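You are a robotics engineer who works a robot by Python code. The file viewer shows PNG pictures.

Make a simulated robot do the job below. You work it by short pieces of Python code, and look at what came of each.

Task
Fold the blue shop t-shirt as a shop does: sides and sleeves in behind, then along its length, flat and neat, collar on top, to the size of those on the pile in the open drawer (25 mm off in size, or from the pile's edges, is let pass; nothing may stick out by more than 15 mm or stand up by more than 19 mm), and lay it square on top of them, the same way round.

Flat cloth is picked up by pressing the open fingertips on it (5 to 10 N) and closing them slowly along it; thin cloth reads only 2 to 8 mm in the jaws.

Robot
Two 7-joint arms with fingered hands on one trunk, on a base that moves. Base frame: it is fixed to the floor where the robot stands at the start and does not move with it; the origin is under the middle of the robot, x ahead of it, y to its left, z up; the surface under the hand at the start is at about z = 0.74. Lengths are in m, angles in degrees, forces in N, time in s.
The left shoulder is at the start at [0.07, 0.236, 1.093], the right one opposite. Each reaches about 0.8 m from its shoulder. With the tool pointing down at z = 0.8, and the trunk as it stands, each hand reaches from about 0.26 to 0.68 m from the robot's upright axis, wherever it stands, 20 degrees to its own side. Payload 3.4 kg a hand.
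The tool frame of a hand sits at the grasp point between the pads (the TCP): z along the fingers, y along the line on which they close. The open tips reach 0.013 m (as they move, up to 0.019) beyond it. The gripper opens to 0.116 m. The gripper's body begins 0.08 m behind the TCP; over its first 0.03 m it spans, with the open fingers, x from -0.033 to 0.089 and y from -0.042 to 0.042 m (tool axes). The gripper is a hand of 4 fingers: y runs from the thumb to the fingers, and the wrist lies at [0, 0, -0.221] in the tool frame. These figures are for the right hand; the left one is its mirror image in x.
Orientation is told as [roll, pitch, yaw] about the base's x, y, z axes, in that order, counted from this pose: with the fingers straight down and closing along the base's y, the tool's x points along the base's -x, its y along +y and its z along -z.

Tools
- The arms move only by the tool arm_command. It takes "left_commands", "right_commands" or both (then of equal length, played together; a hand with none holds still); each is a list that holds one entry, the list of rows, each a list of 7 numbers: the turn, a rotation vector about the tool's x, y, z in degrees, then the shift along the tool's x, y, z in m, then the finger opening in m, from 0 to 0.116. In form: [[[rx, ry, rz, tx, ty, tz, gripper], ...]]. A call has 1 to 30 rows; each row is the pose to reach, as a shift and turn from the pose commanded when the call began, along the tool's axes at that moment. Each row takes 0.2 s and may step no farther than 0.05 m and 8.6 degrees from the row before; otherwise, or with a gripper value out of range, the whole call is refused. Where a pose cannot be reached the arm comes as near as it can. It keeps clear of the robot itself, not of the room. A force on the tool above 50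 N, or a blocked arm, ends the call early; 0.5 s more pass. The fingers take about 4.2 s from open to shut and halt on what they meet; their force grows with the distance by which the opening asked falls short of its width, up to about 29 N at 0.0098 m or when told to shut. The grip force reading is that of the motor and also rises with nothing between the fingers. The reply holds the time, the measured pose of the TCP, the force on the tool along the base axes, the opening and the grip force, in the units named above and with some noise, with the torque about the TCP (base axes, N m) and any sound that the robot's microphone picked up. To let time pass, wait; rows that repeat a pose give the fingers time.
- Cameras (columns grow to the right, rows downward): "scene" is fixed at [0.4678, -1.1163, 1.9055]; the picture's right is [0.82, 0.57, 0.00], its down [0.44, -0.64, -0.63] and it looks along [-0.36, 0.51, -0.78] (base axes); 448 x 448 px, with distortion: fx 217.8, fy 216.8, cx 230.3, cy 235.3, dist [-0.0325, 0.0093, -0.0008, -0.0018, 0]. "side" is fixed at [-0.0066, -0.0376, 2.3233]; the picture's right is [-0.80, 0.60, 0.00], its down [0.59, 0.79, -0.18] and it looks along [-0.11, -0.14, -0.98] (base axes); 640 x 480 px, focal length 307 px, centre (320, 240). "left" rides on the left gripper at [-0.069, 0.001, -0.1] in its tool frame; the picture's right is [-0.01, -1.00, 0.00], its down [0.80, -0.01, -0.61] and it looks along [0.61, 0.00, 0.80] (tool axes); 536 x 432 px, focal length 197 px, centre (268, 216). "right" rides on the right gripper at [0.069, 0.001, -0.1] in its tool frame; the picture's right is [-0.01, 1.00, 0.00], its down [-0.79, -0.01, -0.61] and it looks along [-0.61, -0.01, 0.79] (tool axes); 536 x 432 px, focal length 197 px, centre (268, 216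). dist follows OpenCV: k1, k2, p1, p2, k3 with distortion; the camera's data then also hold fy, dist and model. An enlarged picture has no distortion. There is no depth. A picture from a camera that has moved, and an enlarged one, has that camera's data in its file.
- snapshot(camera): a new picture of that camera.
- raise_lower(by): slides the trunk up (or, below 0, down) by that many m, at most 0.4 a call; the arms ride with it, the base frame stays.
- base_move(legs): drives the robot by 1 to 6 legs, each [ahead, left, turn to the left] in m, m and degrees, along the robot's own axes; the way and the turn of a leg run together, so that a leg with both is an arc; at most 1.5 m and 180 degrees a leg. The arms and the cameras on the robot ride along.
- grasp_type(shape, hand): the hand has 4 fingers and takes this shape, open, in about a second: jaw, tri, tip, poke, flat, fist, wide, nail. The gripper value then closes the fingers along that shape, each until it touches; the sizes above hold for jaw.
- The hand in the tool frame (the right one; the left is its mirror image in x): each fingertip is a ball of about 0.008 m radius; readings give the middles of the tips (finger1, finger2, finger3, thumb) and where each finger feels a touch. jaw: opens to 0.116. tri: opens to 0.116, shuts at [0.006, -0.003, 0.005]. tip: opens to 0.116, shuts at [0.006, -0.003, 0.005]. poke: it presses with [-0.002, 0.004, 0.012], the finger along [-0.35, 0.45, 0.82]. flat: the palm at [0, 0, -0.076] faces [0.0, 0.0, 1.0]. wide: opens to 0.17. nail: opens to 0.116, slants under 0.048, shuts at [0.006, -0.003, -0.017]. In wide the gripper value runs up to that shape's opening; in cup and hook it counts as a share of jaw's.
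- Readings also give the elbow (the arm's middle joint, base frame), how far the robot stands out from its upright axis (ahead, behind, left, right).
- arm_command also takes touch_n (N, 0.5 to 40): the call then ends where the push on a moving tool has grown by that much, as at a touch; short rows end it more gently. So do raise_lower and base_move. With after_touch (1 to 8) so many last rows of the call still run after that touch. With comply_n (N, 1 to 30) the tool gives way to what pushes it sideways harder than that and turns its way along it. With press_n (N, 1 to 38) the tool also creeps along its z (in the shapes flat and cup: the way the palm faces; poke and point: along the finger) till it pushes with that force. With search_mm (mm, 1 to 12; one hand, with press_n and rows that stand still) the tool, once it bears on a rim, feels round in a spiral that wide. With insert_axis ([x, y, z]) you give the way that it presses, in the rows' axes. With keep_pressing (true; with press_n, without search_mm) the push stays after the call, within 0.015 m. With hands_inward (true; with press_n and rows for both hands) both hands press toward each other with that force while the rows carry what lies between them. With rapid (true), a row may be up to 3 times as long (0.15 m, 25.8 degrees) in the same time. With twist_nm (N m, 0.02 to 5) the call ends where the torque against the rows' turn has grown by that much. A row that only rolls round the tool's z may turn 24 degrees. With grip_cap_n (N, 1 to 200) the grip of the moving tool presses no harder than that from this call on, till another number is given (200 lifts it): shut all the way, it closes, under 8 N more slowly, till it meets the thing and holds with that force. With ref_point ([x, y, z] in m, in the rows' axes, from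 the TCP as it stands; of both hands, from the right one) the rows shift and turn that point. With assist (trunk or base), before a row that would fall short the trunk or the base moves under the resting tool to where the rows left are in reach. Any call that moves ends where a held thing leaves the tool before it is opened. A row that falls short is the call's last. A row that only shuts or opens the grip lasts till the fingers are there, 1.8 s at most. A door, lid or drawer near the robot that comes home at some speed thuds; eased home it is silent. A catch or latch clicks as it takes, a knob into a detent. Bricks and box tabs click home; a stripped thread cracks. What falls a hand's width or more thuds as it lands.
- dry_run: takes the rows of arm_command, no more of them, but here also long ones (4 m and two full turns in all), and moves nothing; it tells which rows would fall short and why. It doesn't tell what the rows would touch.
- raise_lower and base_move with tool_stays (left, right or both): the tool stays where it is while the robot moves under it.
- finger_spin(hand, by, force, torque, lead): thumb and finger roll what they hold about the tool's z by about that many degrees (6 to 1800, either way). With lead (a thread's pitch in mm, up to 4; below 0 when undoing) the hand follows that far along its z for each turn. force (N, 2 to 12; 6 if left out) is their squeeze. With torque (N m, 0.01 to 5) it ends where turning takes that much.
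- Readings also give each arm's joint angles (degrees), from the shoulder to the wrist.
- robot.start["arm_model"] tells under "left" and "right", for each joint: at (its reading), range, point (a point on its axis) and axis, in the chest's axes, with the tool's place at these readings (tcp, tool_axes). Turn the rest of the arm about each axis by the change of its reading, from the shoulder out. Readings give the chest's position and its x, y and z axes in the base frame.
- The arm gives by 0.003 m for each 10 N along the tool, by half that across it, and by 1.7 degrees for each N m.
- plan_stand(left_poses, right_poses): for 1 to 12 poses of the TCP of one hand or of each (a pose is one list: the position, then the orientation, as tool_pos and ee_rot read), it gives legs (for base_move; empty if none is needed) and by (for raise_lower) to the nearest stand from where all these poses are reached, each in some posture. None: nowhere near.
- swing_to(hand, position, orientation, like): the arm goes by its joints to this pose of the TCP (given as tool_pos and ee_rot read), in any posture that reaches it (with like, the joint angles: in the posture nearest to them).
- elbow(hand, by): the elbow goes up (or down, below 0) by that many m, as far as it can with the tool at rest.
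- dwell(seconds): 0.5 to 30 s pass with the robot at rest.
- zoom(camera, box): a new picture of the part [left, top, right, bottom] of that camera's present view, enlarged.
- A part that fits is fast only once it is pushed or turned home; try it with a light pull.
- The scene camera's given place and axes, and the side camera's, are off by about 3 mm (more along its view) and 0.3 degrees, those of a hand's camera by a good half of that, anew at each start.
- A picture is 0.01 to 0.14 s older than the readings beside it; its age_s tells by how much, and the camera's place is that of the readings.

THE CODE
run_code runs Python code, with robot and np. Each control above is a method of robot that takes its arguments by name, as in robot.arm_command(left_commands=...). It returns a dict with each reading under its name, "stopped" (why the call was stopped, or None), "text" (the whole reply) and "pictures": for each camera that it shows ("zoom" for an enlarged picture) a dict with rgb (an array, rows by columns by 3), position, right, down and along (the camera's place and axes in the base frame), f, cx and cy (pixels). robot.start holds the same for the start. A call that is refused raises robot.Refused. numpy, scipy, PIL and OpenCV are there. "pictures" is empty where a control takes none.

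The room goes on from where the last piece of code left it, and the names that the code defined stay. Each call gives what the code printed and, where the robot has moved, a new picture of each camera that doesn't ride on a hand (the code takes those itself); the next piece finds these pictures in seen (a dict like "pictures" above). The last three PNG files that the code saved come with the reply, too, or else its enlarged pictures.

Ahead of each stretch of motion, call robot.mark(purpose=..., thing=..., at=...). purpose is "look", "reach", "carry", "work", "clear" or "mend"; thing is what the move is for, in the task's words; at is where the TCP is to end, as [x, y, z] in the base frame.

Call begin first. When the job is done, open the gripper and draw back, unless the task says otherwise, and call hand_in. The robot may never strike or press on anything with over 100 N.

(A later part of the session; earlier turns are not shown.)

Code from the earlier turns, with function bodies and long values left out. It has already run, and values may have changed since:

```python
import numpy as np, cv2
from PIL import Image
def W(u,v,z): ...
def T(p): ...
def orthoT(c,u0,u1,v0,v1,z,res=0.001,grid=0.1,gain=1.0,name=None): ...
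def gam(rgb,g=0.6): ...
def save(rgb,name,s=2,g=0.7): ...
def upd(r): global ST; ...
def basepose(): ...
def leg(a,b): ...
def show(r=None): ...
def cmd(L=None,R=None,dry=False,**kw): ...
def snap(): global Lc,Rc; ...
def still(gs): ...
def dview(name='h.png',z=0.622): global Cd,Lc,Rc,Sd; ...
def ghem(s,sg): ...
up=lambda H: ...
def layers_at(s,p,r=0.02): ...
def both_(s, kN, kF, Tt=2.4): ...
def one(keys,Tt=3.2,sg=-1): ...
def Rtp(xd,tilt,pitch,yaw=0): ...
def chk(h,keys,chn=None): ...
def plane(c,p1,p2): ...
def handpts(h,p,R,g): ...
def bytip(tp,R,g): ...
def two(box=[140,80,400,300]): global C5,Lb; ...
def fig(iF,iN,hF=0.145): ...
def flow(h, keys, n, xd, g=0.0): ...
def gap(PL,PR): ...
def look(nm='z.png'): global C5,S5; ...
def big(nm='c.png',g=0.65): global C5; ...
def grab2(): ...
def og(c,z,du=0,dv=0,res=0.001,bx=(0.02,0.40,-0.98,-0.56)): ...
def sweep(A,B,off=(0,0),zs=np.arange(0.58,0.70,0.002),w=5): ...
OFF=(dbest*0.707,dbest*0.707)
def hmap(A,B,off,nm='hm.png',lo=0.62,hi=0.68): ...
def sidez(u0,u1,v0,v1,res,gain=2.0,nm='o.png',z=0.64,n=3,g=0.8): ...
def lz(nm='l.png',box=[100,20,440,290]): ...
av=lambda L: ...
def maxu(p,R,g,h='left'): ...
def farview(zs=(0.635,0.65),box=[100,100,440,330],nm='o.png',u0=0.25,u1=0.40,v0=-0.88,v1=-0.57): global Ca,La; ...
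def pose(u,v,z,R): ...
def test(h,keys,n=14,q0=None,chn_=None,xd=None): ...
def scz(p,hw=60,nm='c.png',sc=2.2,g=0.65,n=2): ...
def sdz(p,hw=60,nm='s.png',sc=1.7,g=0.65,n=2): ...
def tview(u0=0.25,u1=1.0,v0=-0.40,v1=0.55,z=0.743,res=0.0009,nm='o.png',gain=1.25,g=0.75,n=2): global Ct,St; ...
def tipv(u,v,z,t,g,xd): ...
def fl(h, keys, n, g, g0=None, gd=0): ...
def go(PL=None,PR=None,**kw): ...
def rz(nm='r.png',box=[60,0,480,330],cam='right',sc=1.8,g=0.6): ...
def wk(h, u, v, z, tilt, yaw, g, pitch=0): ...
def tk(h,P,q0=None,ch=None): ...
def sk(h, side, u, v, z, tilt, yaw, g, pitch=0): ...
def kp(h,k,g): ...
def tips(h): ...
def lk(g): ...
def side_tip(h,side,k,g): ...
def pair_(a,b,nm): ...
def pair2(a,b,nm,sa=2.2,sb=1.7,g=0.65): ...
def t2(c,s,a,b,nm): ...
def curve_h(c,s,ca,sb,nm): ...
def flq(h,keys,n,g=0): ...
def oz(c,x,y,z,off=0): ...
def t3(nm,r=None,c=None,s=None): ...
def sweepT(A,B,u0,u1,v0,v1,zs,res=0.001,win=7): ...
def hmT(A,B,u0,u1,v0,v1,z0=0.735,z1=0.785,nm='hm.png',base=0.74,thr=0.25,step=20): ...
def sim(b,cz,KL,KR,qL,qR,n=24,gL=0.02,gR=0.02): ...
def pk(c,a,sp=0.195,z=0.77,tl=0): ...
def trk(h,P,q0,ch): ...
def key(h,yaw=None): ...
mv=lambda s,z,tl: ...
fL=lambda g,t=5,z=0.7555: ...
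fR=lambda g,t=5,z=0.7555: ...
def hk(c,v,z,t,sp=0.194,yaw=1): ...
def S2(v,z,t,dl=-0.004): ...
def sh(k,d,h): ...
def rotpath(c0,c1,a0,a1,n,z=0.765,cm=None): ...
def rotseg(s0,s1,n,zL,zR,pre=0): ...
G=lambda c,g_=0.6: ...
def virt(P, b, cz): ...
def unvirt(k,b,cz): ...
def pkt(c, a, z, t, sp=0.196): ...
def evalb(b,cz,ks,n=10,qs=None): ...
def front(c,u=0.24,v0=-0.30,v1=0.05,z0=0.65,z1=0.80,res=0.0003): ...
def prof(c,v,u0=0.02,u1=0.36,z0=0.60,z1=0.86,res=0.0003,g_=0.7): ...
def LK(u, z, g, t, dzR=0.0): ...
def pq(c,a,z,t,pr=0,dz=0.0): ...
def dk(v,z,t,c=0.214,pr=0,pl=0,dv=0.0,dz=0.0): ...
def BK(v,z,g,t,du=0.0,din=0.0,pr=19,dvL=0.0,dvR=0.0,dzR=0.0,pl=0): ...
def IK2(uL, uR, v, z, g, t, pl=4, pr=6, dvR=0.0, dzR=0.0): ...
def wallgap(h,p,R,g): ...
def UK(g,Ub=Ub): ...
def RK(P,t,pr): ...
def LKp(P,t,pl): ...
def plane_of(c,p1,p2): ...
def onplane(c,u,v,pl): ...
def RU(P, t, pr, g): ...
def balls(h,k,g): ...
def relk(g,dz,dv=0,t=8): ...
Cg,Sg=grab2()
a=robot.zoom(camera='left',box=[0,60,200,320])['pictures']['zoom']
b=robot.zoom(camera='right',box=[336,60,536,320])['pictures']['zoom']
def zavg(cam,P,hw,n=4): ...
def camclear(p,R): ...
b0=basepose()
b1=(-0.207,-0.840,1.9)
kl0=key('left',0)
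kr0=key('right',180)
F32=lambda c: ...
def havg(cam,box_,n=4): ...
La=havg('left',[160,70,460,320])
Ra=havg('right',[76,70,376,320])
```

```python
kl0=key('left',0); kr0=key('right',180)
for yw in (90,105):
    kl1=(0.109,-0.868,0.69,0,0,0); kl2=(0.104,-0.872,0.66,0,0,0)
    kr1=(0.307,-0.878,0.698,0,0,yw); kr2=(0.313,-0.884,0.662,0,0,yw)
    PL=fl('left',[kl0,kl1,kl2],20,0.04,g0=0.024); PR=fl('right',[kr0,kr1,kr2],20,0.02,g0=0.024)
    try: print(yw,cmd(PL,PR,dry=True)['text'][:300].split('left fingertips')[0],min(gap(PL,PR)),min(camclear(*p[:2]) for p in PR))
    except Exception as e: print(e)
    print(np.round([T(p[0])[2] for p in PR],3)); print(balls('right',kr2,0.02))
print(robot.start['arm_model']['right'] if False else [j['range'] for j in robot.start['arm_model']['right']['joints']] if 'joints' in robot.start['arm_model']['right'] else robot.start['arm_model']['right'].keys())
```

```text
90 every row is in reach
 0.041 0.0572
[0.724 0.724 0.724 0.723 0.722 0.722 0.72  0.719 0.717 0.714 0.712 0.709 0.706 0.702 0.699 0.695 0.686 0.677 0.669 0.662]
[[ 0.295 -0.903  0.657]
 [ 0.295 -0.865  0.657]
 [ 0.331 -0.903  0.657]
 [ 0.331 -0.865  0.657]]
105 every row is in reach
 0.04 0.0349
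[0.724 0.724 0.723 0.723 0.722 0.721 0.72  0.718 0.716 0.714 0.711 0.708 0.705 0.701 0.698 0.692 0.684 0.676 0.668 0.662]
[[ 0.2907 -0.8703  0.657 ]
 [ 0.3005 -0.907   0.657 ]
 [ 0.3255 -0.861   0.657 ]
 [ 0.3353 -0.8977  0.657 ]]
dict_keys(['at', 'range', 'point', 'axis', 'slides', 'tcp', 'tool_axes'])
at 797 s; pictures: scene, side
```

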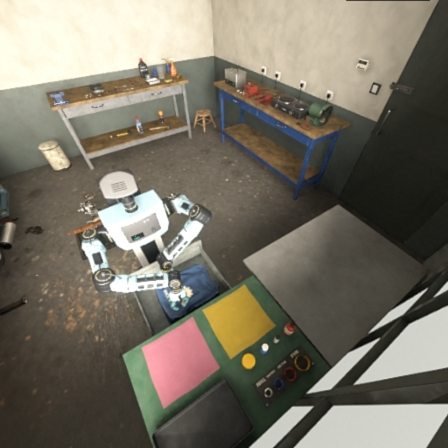

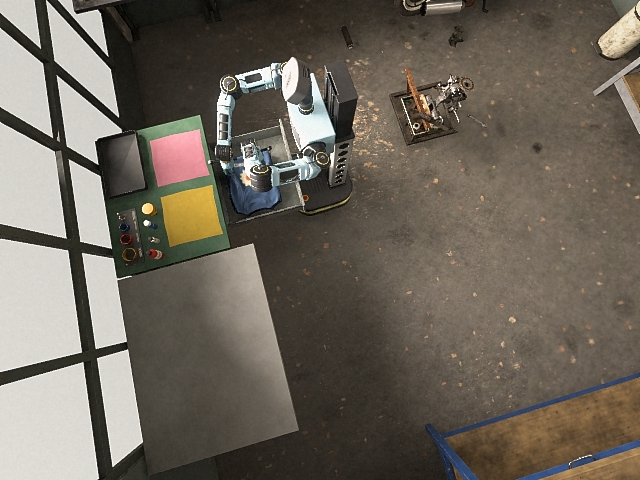

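```python
kl1=(0.109,-0.868,0.69,0,0,0); kr1=(0.307,-0.878,0.70,0,0,90)
robot.mark(purpose='reach',thing='blue shop t-shirt',at=[float(x) for x in W(*kr1[:3])])
PL=fl('left',[kl0,kl1],16,0.04,g0=0.024); PR=fl('right',[kr0,kr1],16,0.02,g0=0.024)
r=go(PL,PR)
snap(); Image.fromarray(np.hstack([gam(Lc['rgb'],0.7),gam(Rc['rgb'],0.6)])).resize((1900,766),Image.BICUBIC).save('h.png')
Lp0,Rp0=havg('left',[130,70,430,320]),havg('right',[118,50,418,300])
save(np.hstack([Lp0['rgb'],Rp0['rgb']]).astype(np.uint8),'z.png',1.8,0.6)
```

```text
t 800.8 stopped None base [-0.208 -0.841  2.3  ] chest z 1.0184 out [0.57, 0.26, 0.3, 0.37]
left T [ 0.1091 -0.8681  0.6896] rot [0.0, 0.0, 158.6] F [-0.2  0.2  0. ] w 0.0399 gf 0.0 elb [ 0.112 -0.631  1.105] q [ 112.   -4. -126.  109.  103.  -49.    8.]
right T [ 0.3068 -0.8777  0.7002] rot [0.2, 0.0, 68.7] F [ 0.4 -0.7 -0.1] w 0.0198 gf 0.1 elb [ 0.139 -1.124  0.989] q [  85.   19. -100.   78.  -92.   78.   62.]
at 801 s; pictures: scene, side, h.png, z.png
```

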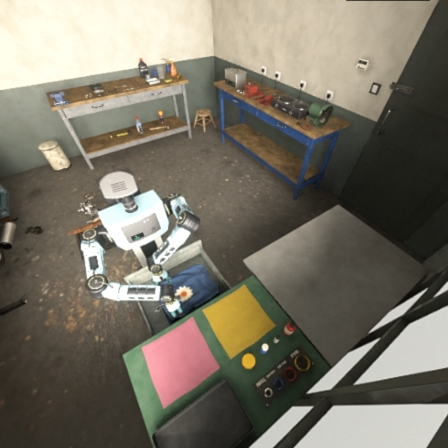

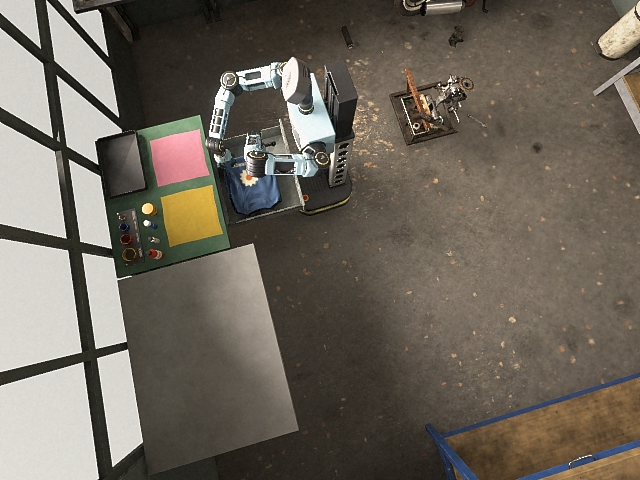

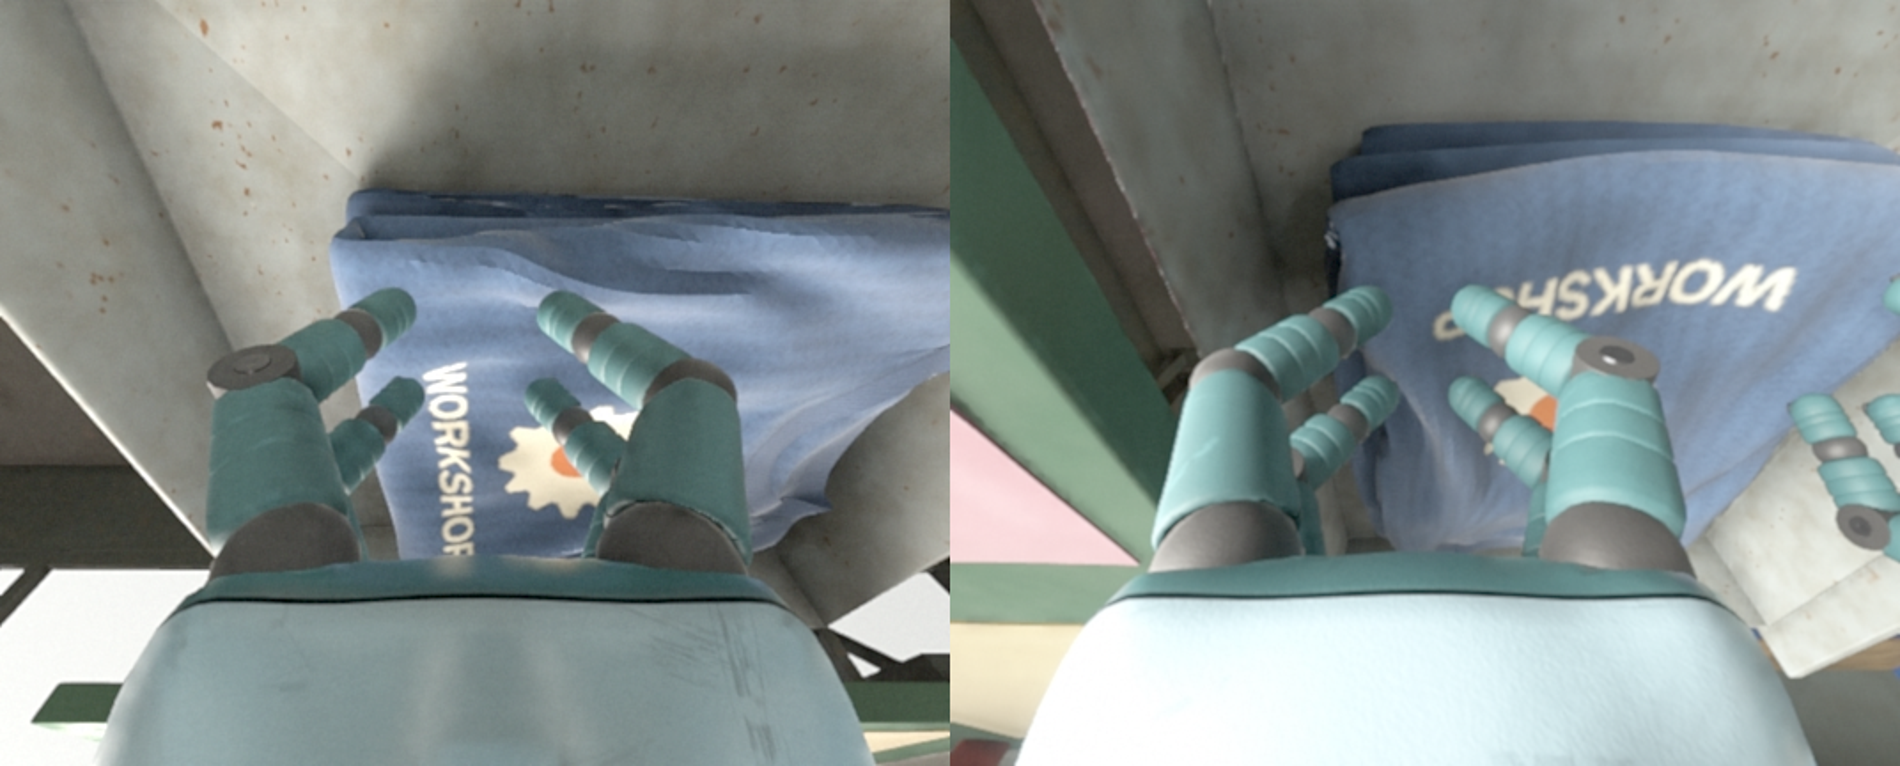

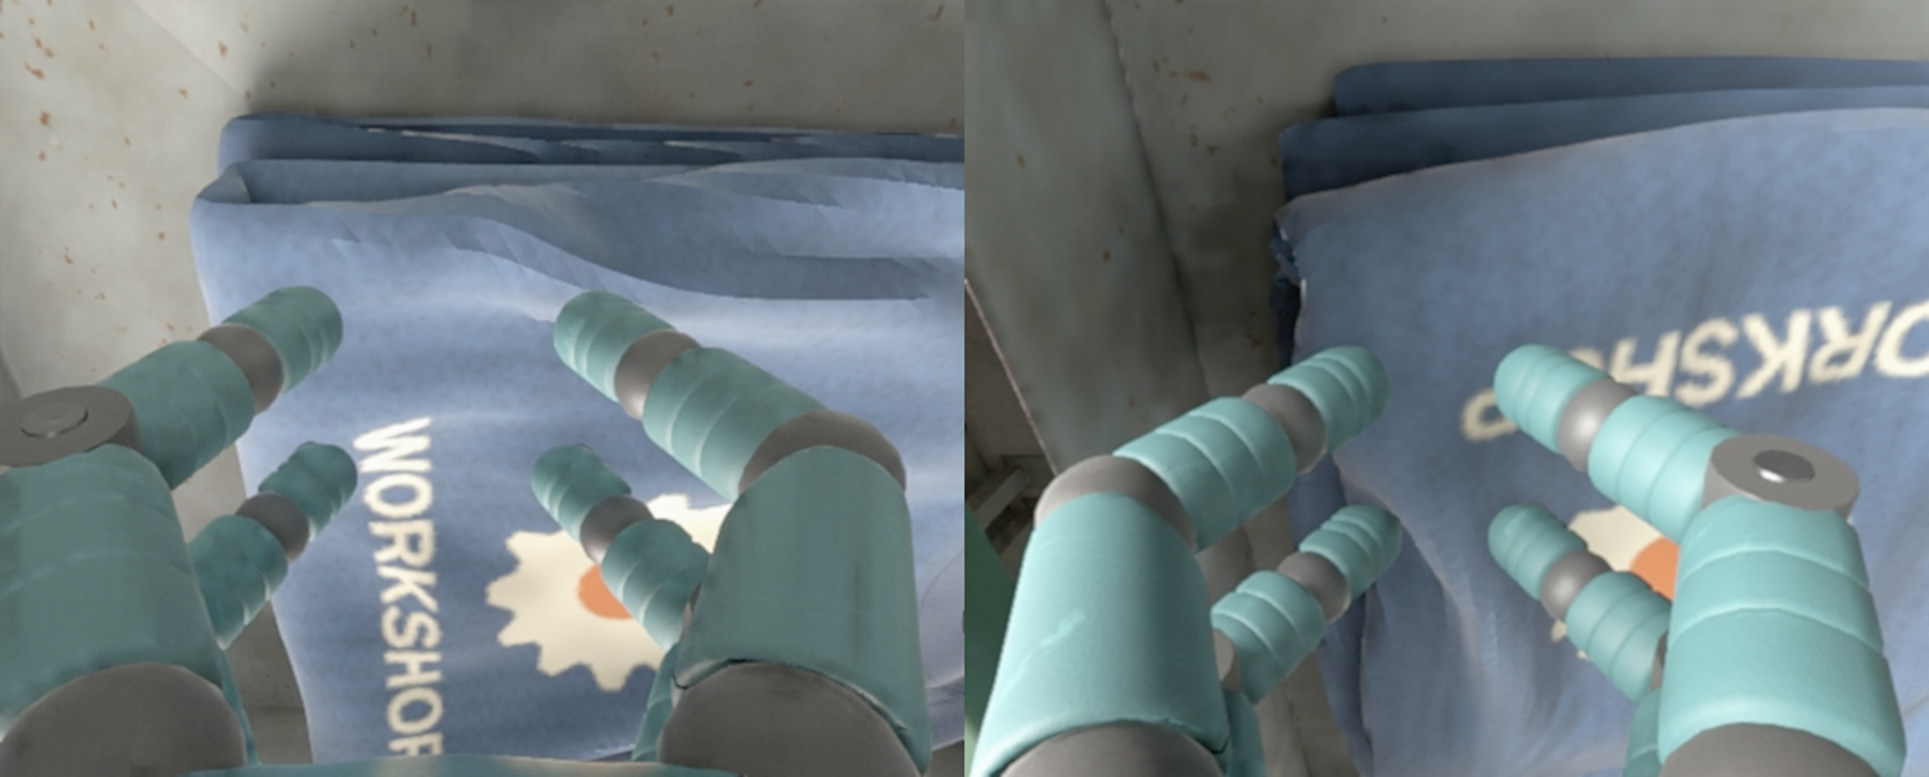

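```python
kl0=key('left',0); kr0=key('right',90)
kl2=(0.104,-0.872,0.657,0,0,0); kr2=(0.313,-0.884,0.657,0,0,90)
robot.mark(purpose='work',thing='blue shop t-shirt',at=[float(x) for x in W(0.313,-0.884,0.645)])
PL=fl('left',[kl0,kl2],8,0.04); PR=fl('right',[kr0,kr2],8,0.02)
r=go(PL,PR)
if r['stopped'] is None:
    r=upd(robot.arm_command(left_commands=still([0.04]*8),right_commands=still([0.02]*8),press_n=6)); show()
Lp1,Rp1=havg('left',[130,70,430,320]),havg('right',[118,50,418,300])
save(np.hstack([Lp1['rgb'],Rp1['rgb']]).astype(np.uint8),'z.png',1.8,0.6); big()
```

```text
t 803.2 stopped None base [-0.208 -0.841  2.3  ] chest z 1.0182 out [0.58, 0.26, 0.3, 0.36]
left T [ 0.1042 -0.8716  0.657 ] rot [0.0, 0.0, 158.6] F [-0.6  0.1  0.2] w 0.0399 gf 0.0 elb [ 0.114 -0.649  1.087] q [ 109.   -8. -129.  106.  100.  -46.   11.]
right T [ 0.3132 -0.8838  0.6569] rot [-0.4, -0.1, 68.8] F [-0.1  0.3  1. ] w 0.0198 gf 0.1 elb [ 0.137 -1.12   0.969] q [  81.   18. -102.   74.  -95.   73.   60.]
t 805.5 stopped None base [-0.208 -0.841  2.3  ] chest z 1.0182 out [0.58, 0.26, 0.3, 0.36]
left T [ 0.1041 -0.8715  0.6453] rot [0.1, 0.0, 158.6] F [0.2 0.7 2.3] w 0.0396 gf 0.1 elb [ 0.116 -0.652  1.079] q [ 107.   -8. -131.  105.   99.  -45.   11.]
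right T [ 0.3136 -0.8834  0.6493] rot [-0.4, -0.1, 68.8] F [-0.2 -0.2  1.5] w 0.0195 gf 0.1 elb [ 0.137 -1.117  0.965] q [  80.   17. -102.   72.  -96.   72.   59.]
at 806 s; pictures: scene, side, z.png, c.png
```

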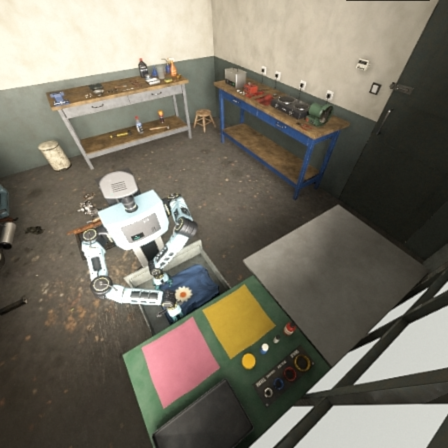

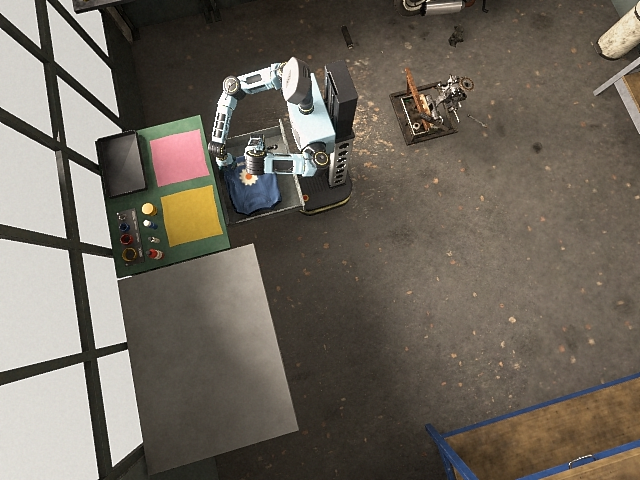

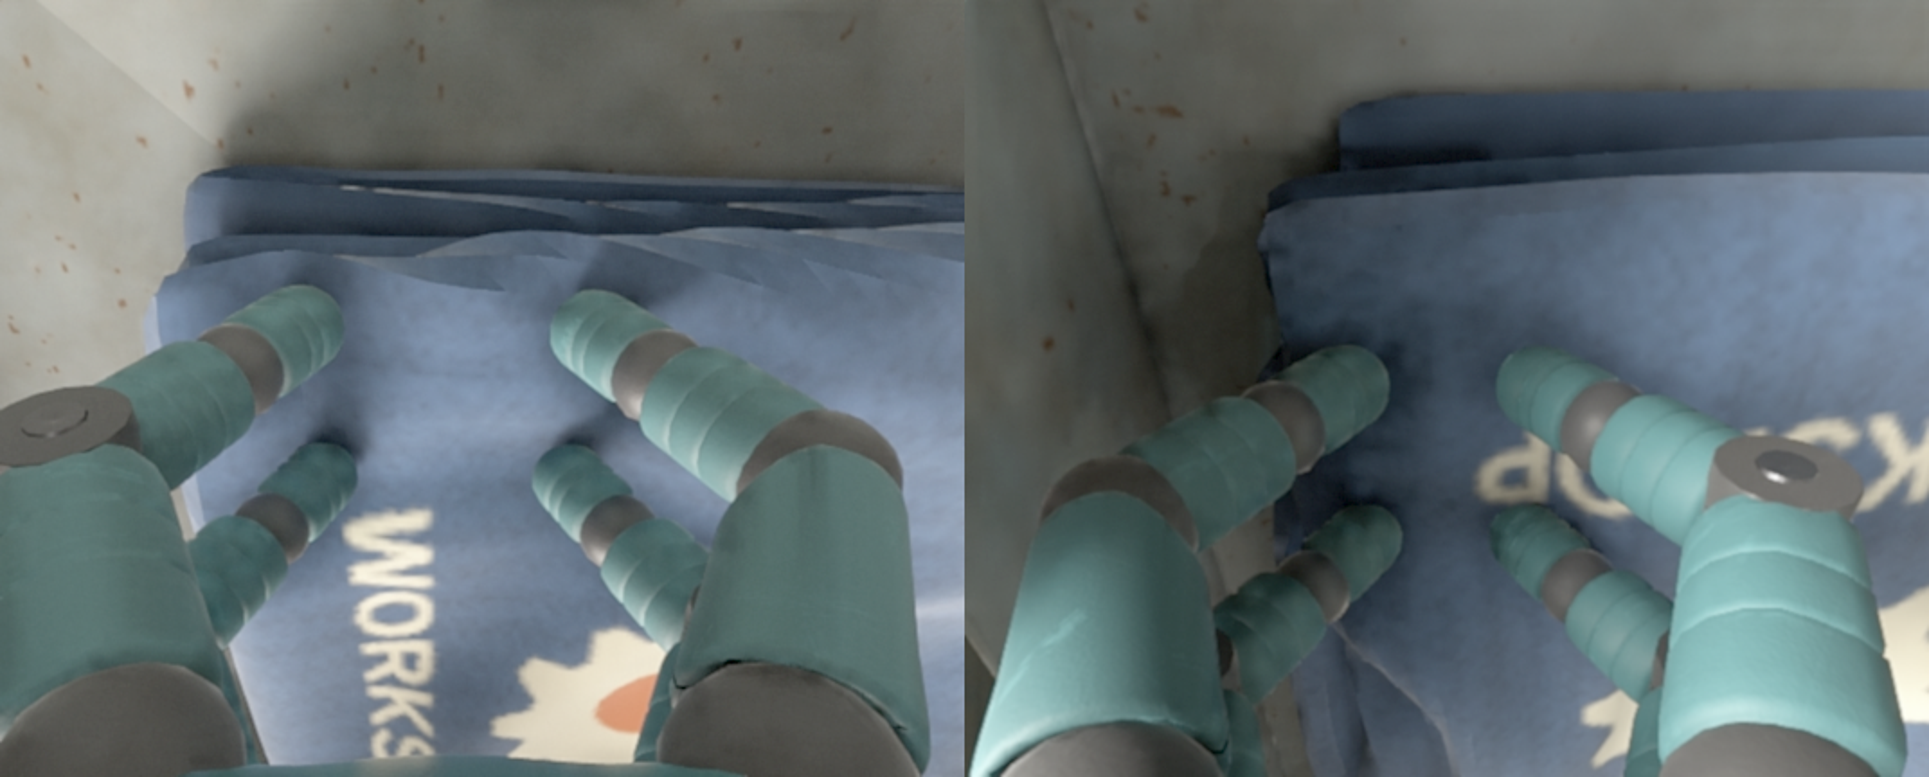

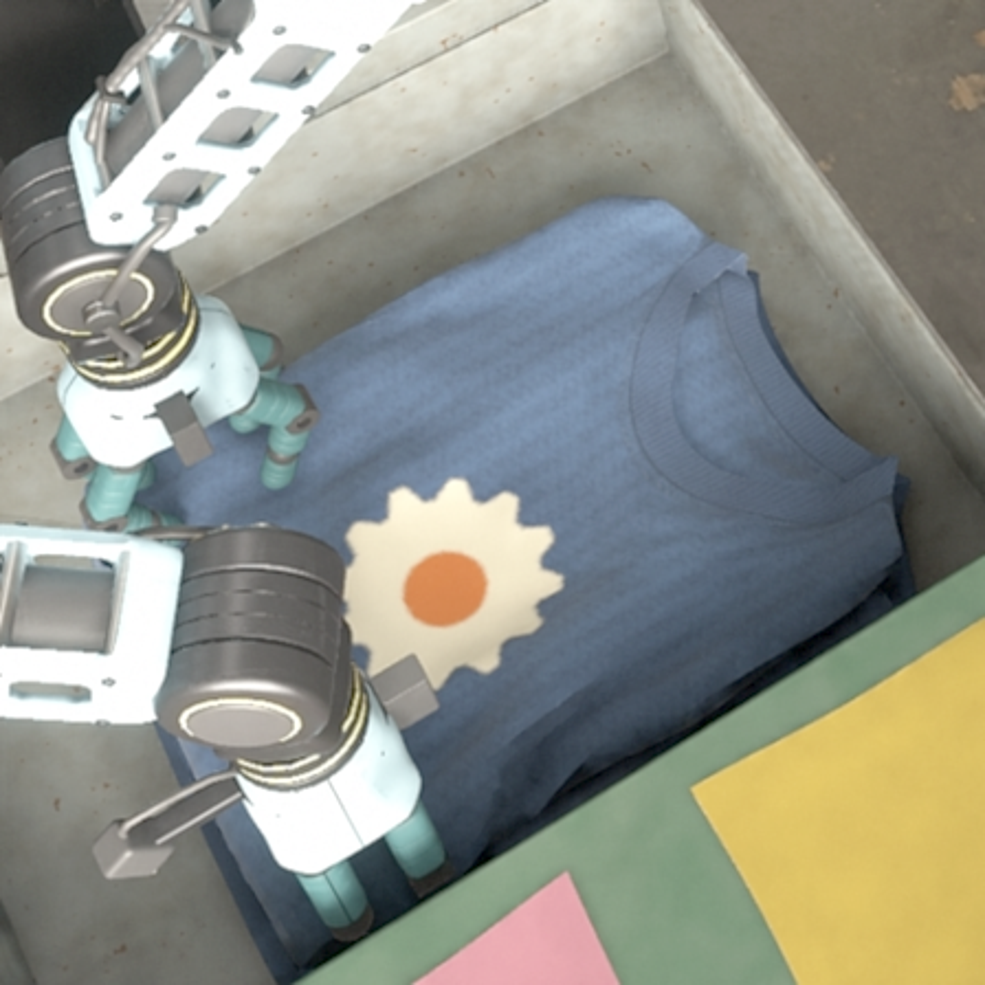

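```python
kl0=key('left',0); kr0=key('right',90)
robot.mark(purpose='clear',thing='blue shop t-shirt',at=[float(x) for x in W(*kr1[:3])])
PL=fl('left',[kl0,(0.104,-0.8715,0.67,0,0,0),kl1],9,0.04); PR=fl('right',[kr0,(0.3135,-0.8835,0.678,0,0,90),kr1],9,0.02)
r=go(PL,PR)
Lp2,Rp2=havg('left',[130,70,430,320]),havg('right',[118,50,418,300])
save(np.vstack([np.hstack([Lp0['rgb'],Rp0['rgb']]),np.hstack([Lp2['rgb'],Rp2['rgb']])]).astype(np.uint8),'z.png',1.6,0.6); big()
```

```text
t 808.2 stopped None base [-0.208 -0.841  2.3  ] chest z 1.0189 out [0.57, 0.26, 0.3, 0.37]
left T [ 0.1086 -0.8679  0.6891] rot [0.1, 0.0, 158.6] F [ 0.2  0.1 -0.6] w 0.0396 gf 0.0 elb [ 0.116 -0.623  1.094] q [ 109.   -2. -124.  109.  100.  -52.    9.]
right T [ 0.3069 -0.8782  0.6992] rot [0.3, 0.0, 68.7] F [-0.5 -0.5  0. ] w 0.0191 gf 0.1 elb [ 0.139 -1.124  0.988] q [  84.   19. -100.   78.  -93.   78.   62.]
at 808 s; pictures: scene, side, z.png, c.png
```

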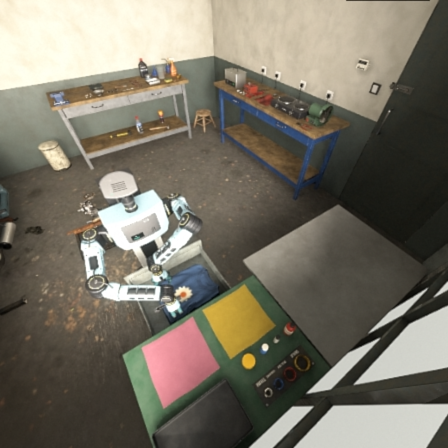

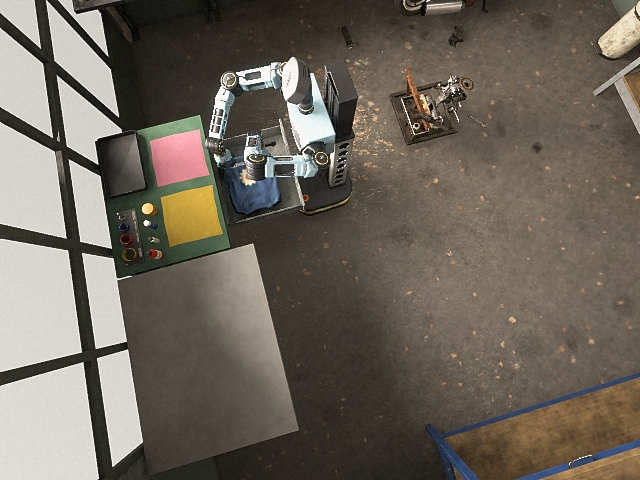

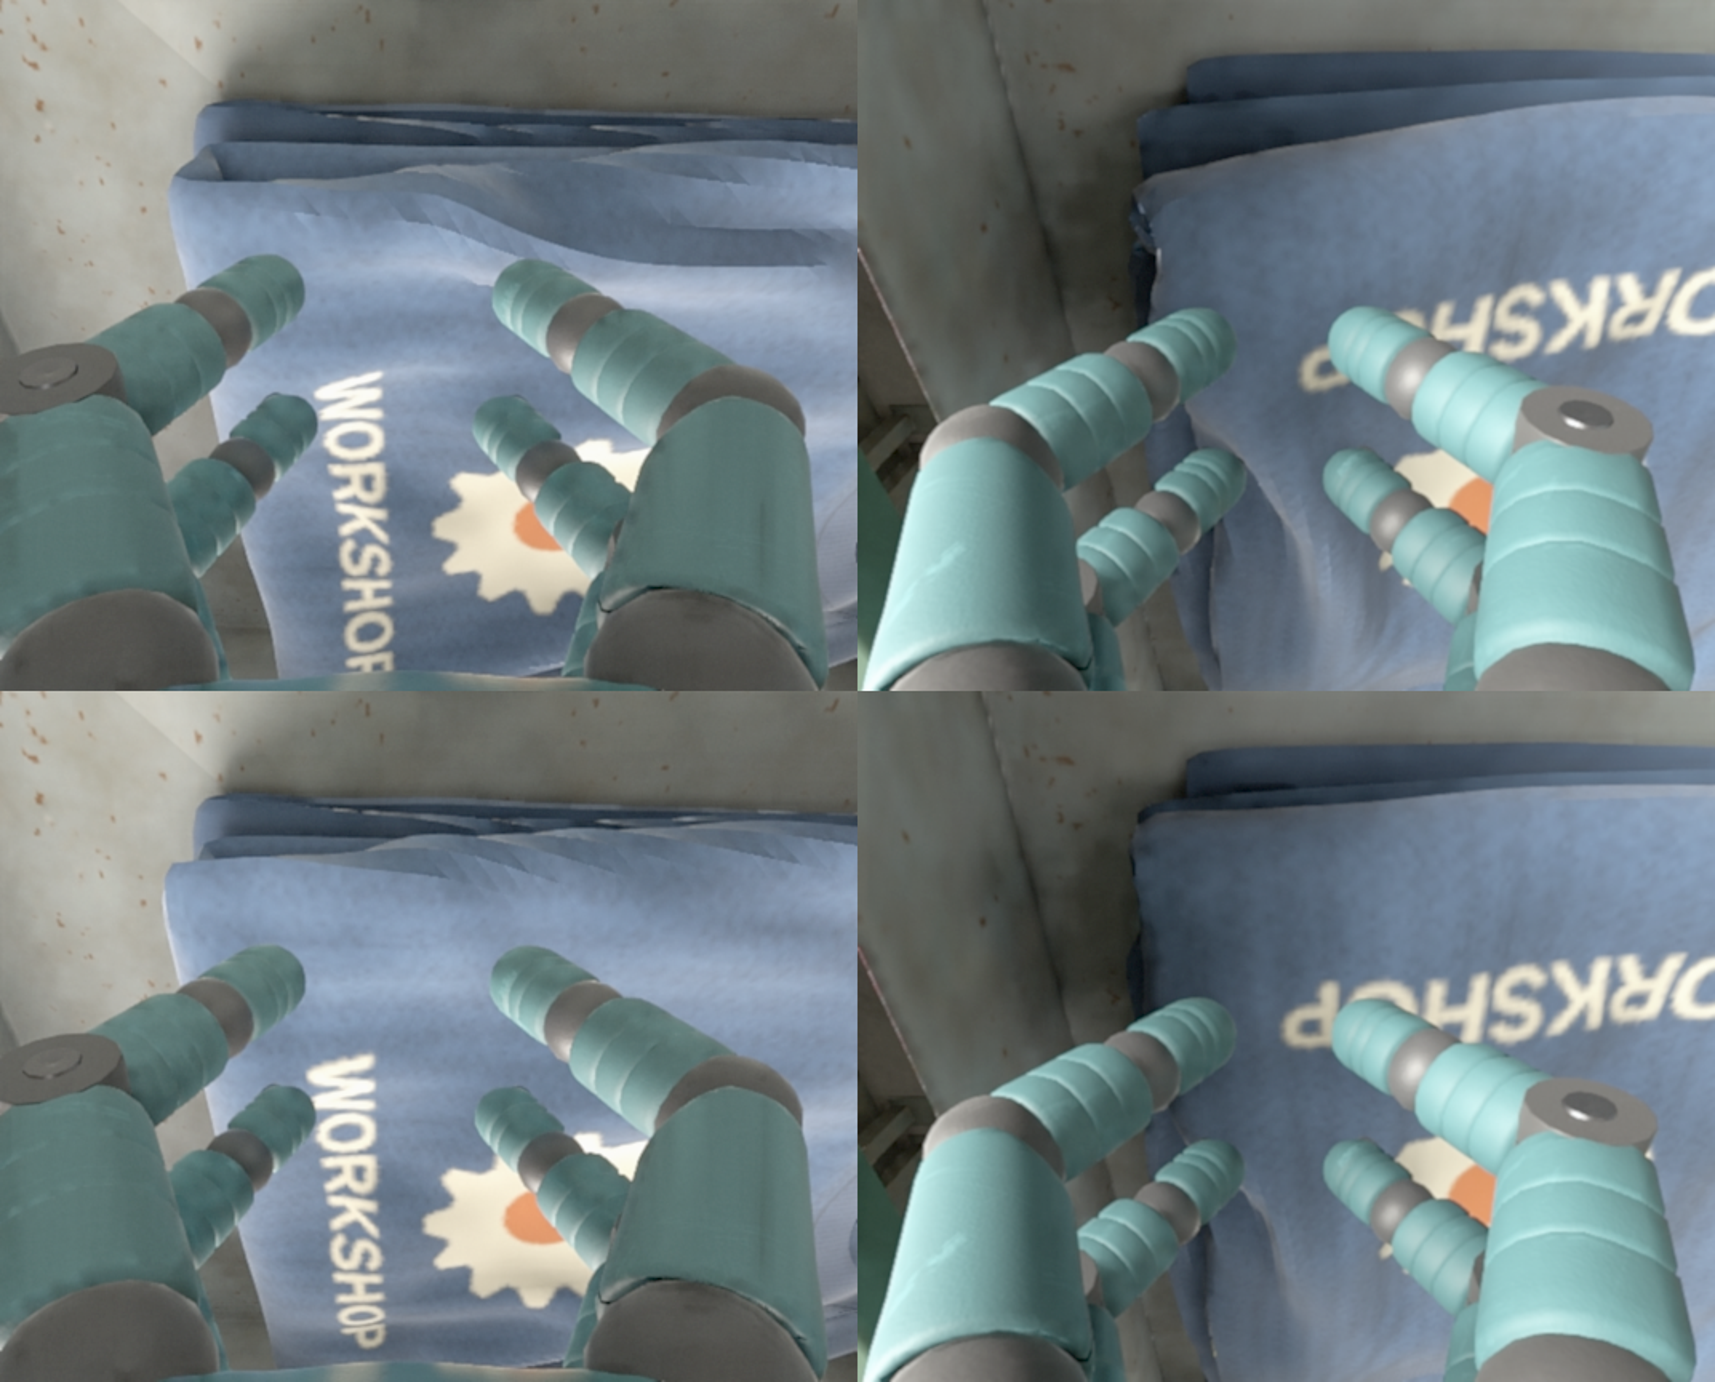

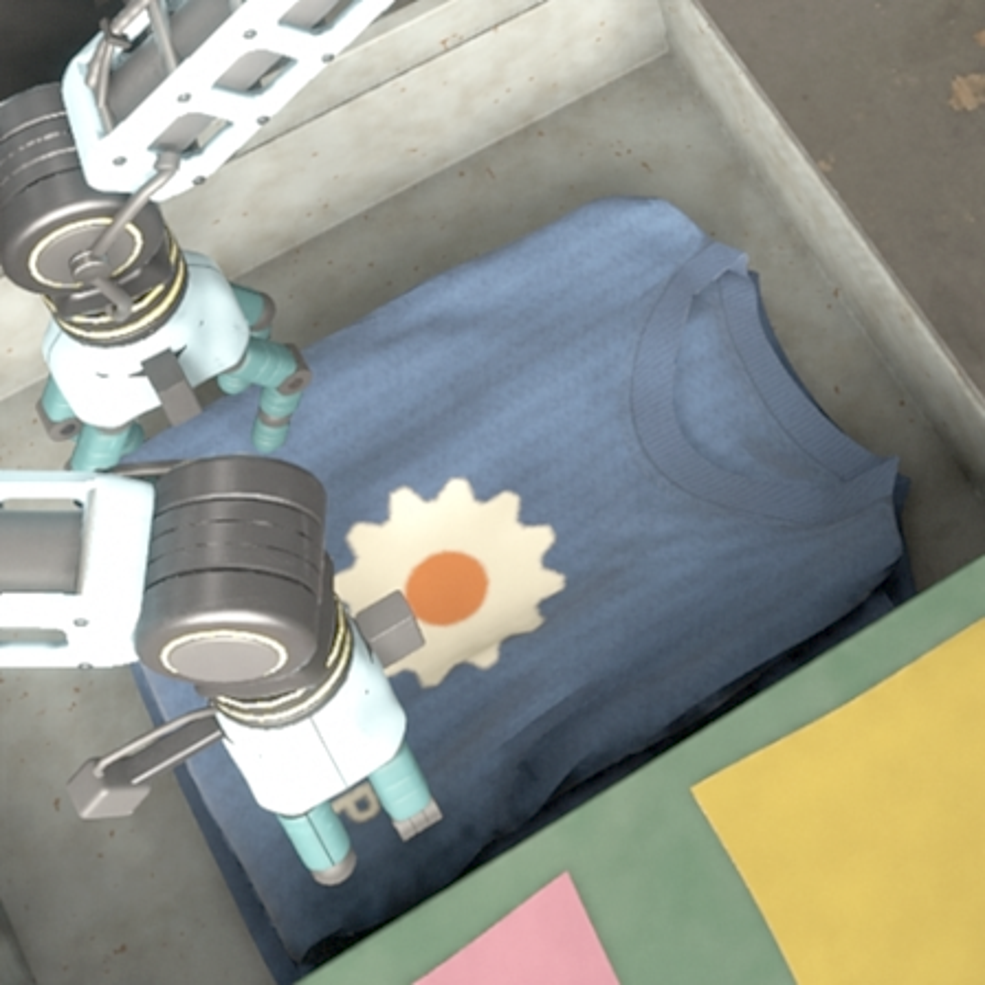

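```python
Cg,Sg=grab2()
Image.fromarray(np.hstack([orthoT(G(c,0.7),0.02,0.40,-0.99,-0.55,0.64,res=0.00055,grid=0.05,gain=1.1) for c in (Cg,Sg)])).save('o.png')
hmap(Cg,Sg,OFF,nm='hm1.png')
Lw=havg('left',[120,70,536,330]); Rw=havg('right',[120,50,536,330])
hmap(Lw,Rw,OFF,nm='hm2.png');
```

```text
at 808 s; pictures: o.png, hm1.png, hm2.png
```

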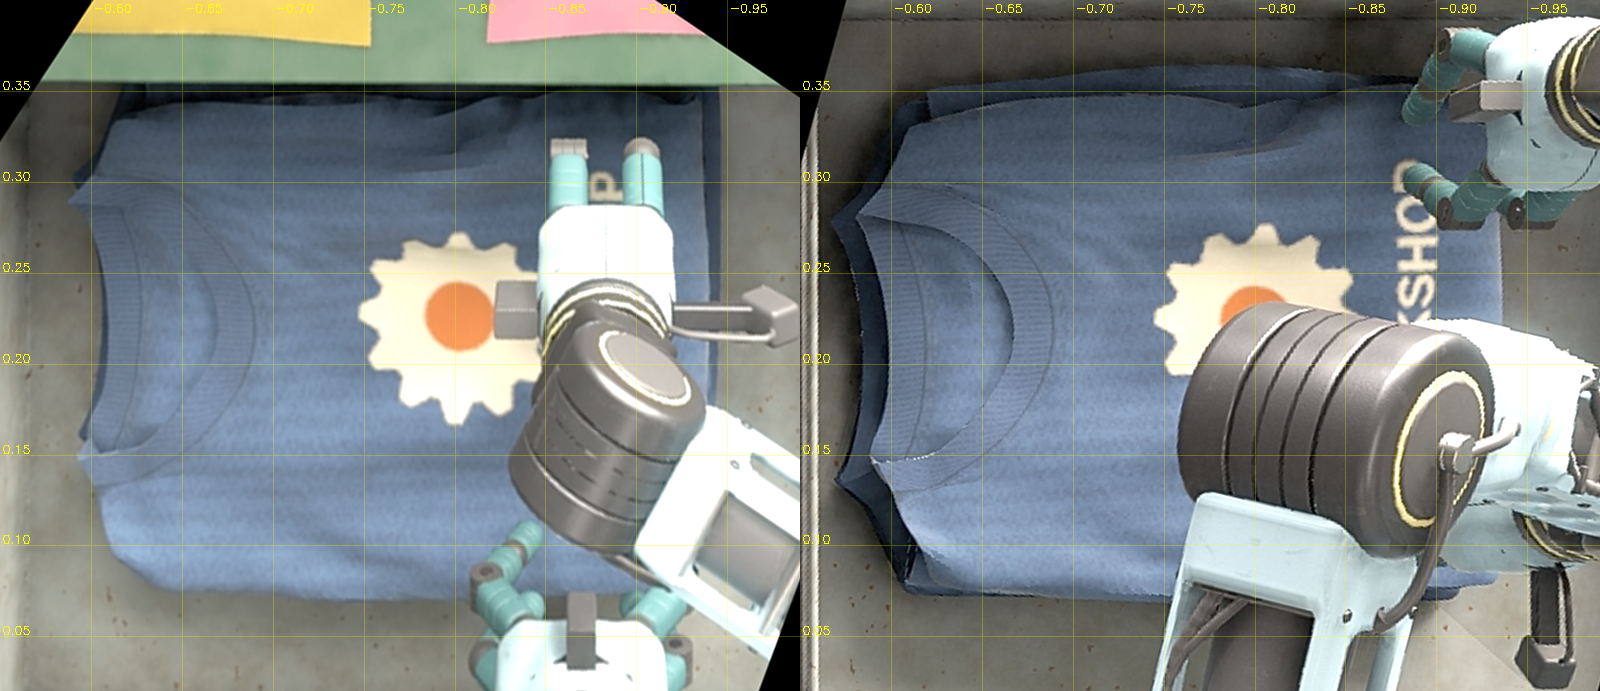

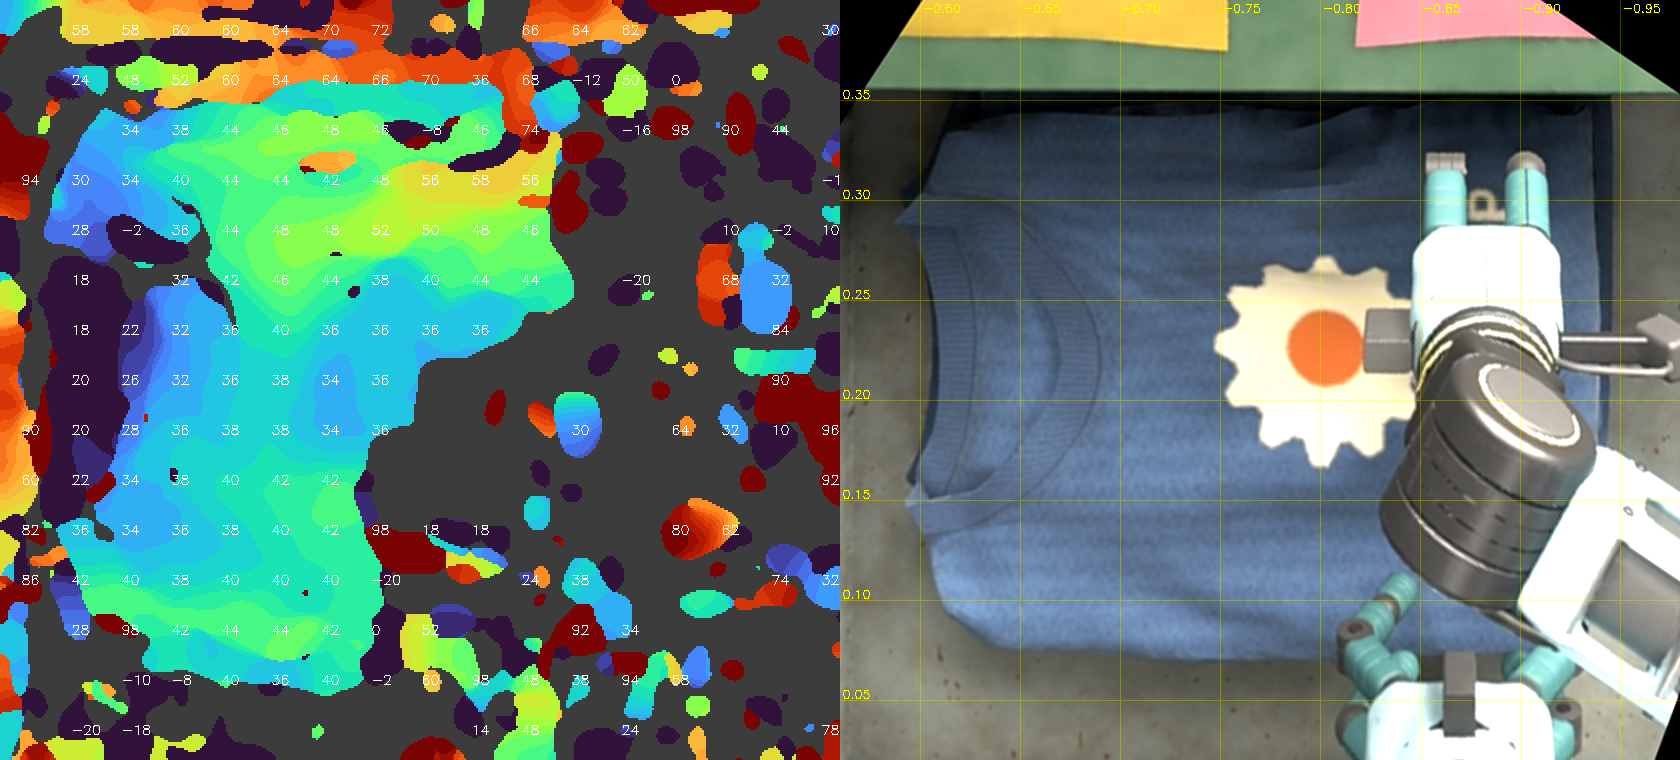

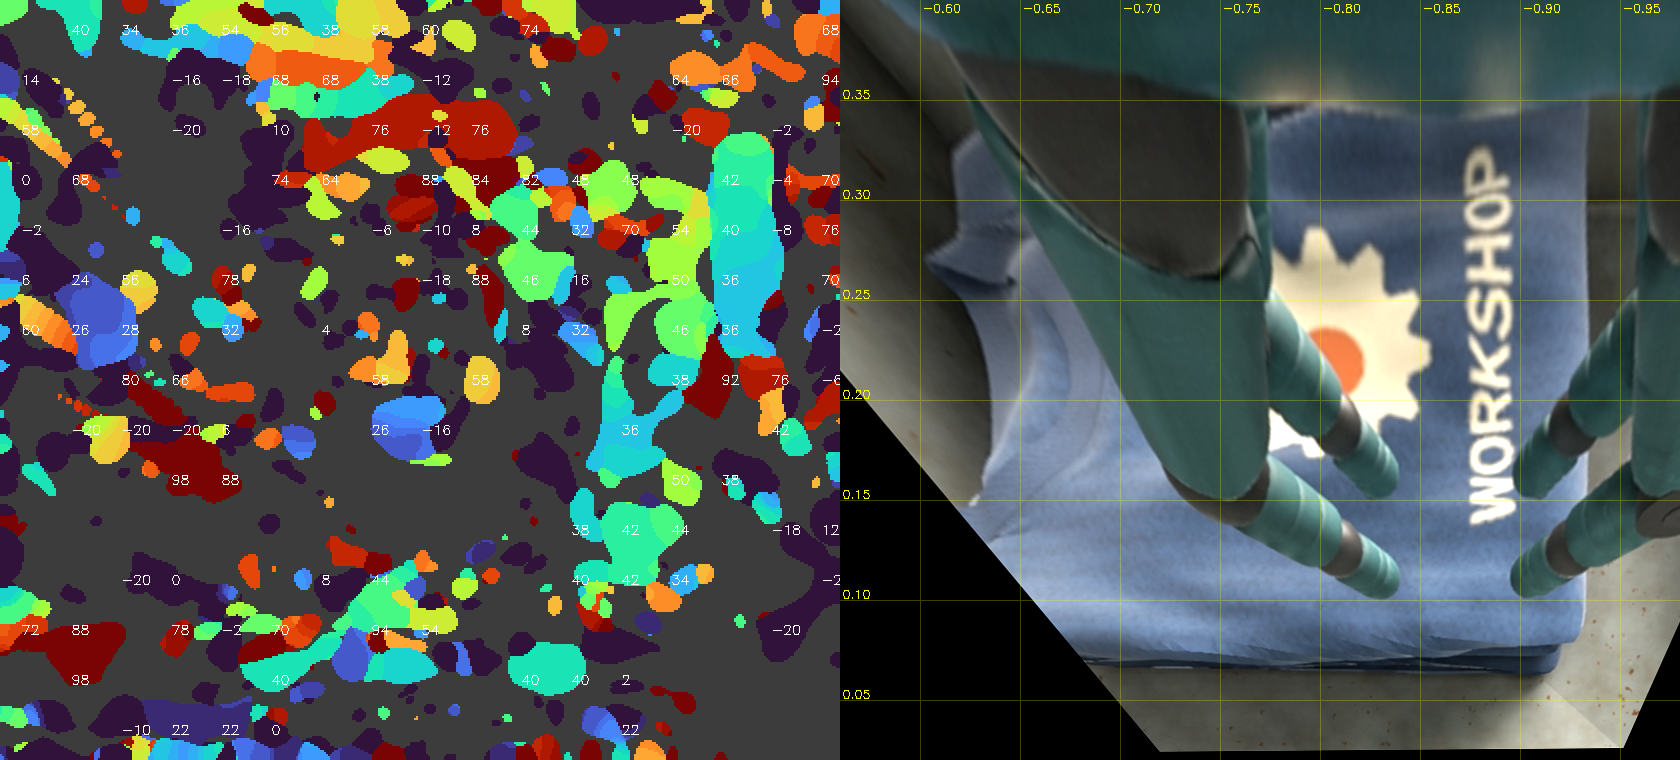

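```python
def pat(klp,kle,krp,kre,n=12,gl=0.04,gr=0.02,pn=5,nb=6):
    kl0=key('left',0); kr0=key('right',90)
    PL=fl('left',[kl0,klp,kle],n,gl); PR=fl('right',[kr0,krp,kre],n,gr)
    assert min(camclear(*p[:2]) for p in PR)>0.01
    r=go(PL,PR)
    if r['stopped'] is None:
        r=upd(robot.arm_command(left_commands=still([gl]*nb),right_commands=still([gr]*nb),press_n=pn)); show()
    return r
robot.mark(purpose='work',thing='blue shop t-shirt',at=[float(x) for x in W(0.308,-0.805,0.647)])
r=pat((0.105,-0.787,0.675,0,0,0),(0.104,-0.785,0.650,0,0,0),(0.298,-0.807,0.683,0,0,90),(0.308,-0.805,0.651,0,0,90),n=14)
Lp1,Rp1=havg('left',[130,70,430,320]),havg('right',[118,50,418,300])
save(np.hstack([Lp1['rgb'],Rp1['rgb']]).astype(np.uint8),'z.png',1.8,0.6); big()
```

```text
t 811.8 stopped None base [-0.208 -0.841  2.3  ] chest z 1.0182 out [0.58, 0.26, 0.34, 0.29]
left T [ 0.1037 -0.7845  0.6501] rot [0.1, 0.0, 159.0] F [-0.3  0.1 -0.3] w 0.0396 gf 0.0 elb [ 0.118 -0.557  1.075] q [ 106.   12. -132.  119.   85.  -48.   12.]
right T [ 0.3082 -0.8044  0.6511] rot [-0.2, 0.0, 68.8] F [-1.1 -0.3  1.1] w 0.0205 gf 0.1 elb [ 0.137 -1.046  0.958] q [  78.    2. -101.   59.  -95.   74.   61.]
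t 813.8 stopped None base [-0.208 -0.841  2.3  ] chest z 1.0182 out [0.58, 0.26, 0.34, 0.29]
left T [ 0.1037 -0.7845  0.6442] rot [0.1, 0.0, 159.1] F [0.9 0.7 1.8] w 0.0403 gf 0.0 elb [ 0.119 -0.559  1.071] q [ 105.   11. -133.  119.   84.  -48.   12.]
right T [ 0.3087 -0.8043  0.6482] rot [-0.2, 0.0, 68.8] F [-1.1 -0.7  1.2] w 0.0221 gf 2.7 elb [ 0.137 -1.045  0.956] q [  78.    2. -101.   58.  -95.   74.   60.]
at 814 s; pictures: scene, side, z.png, c.png
```

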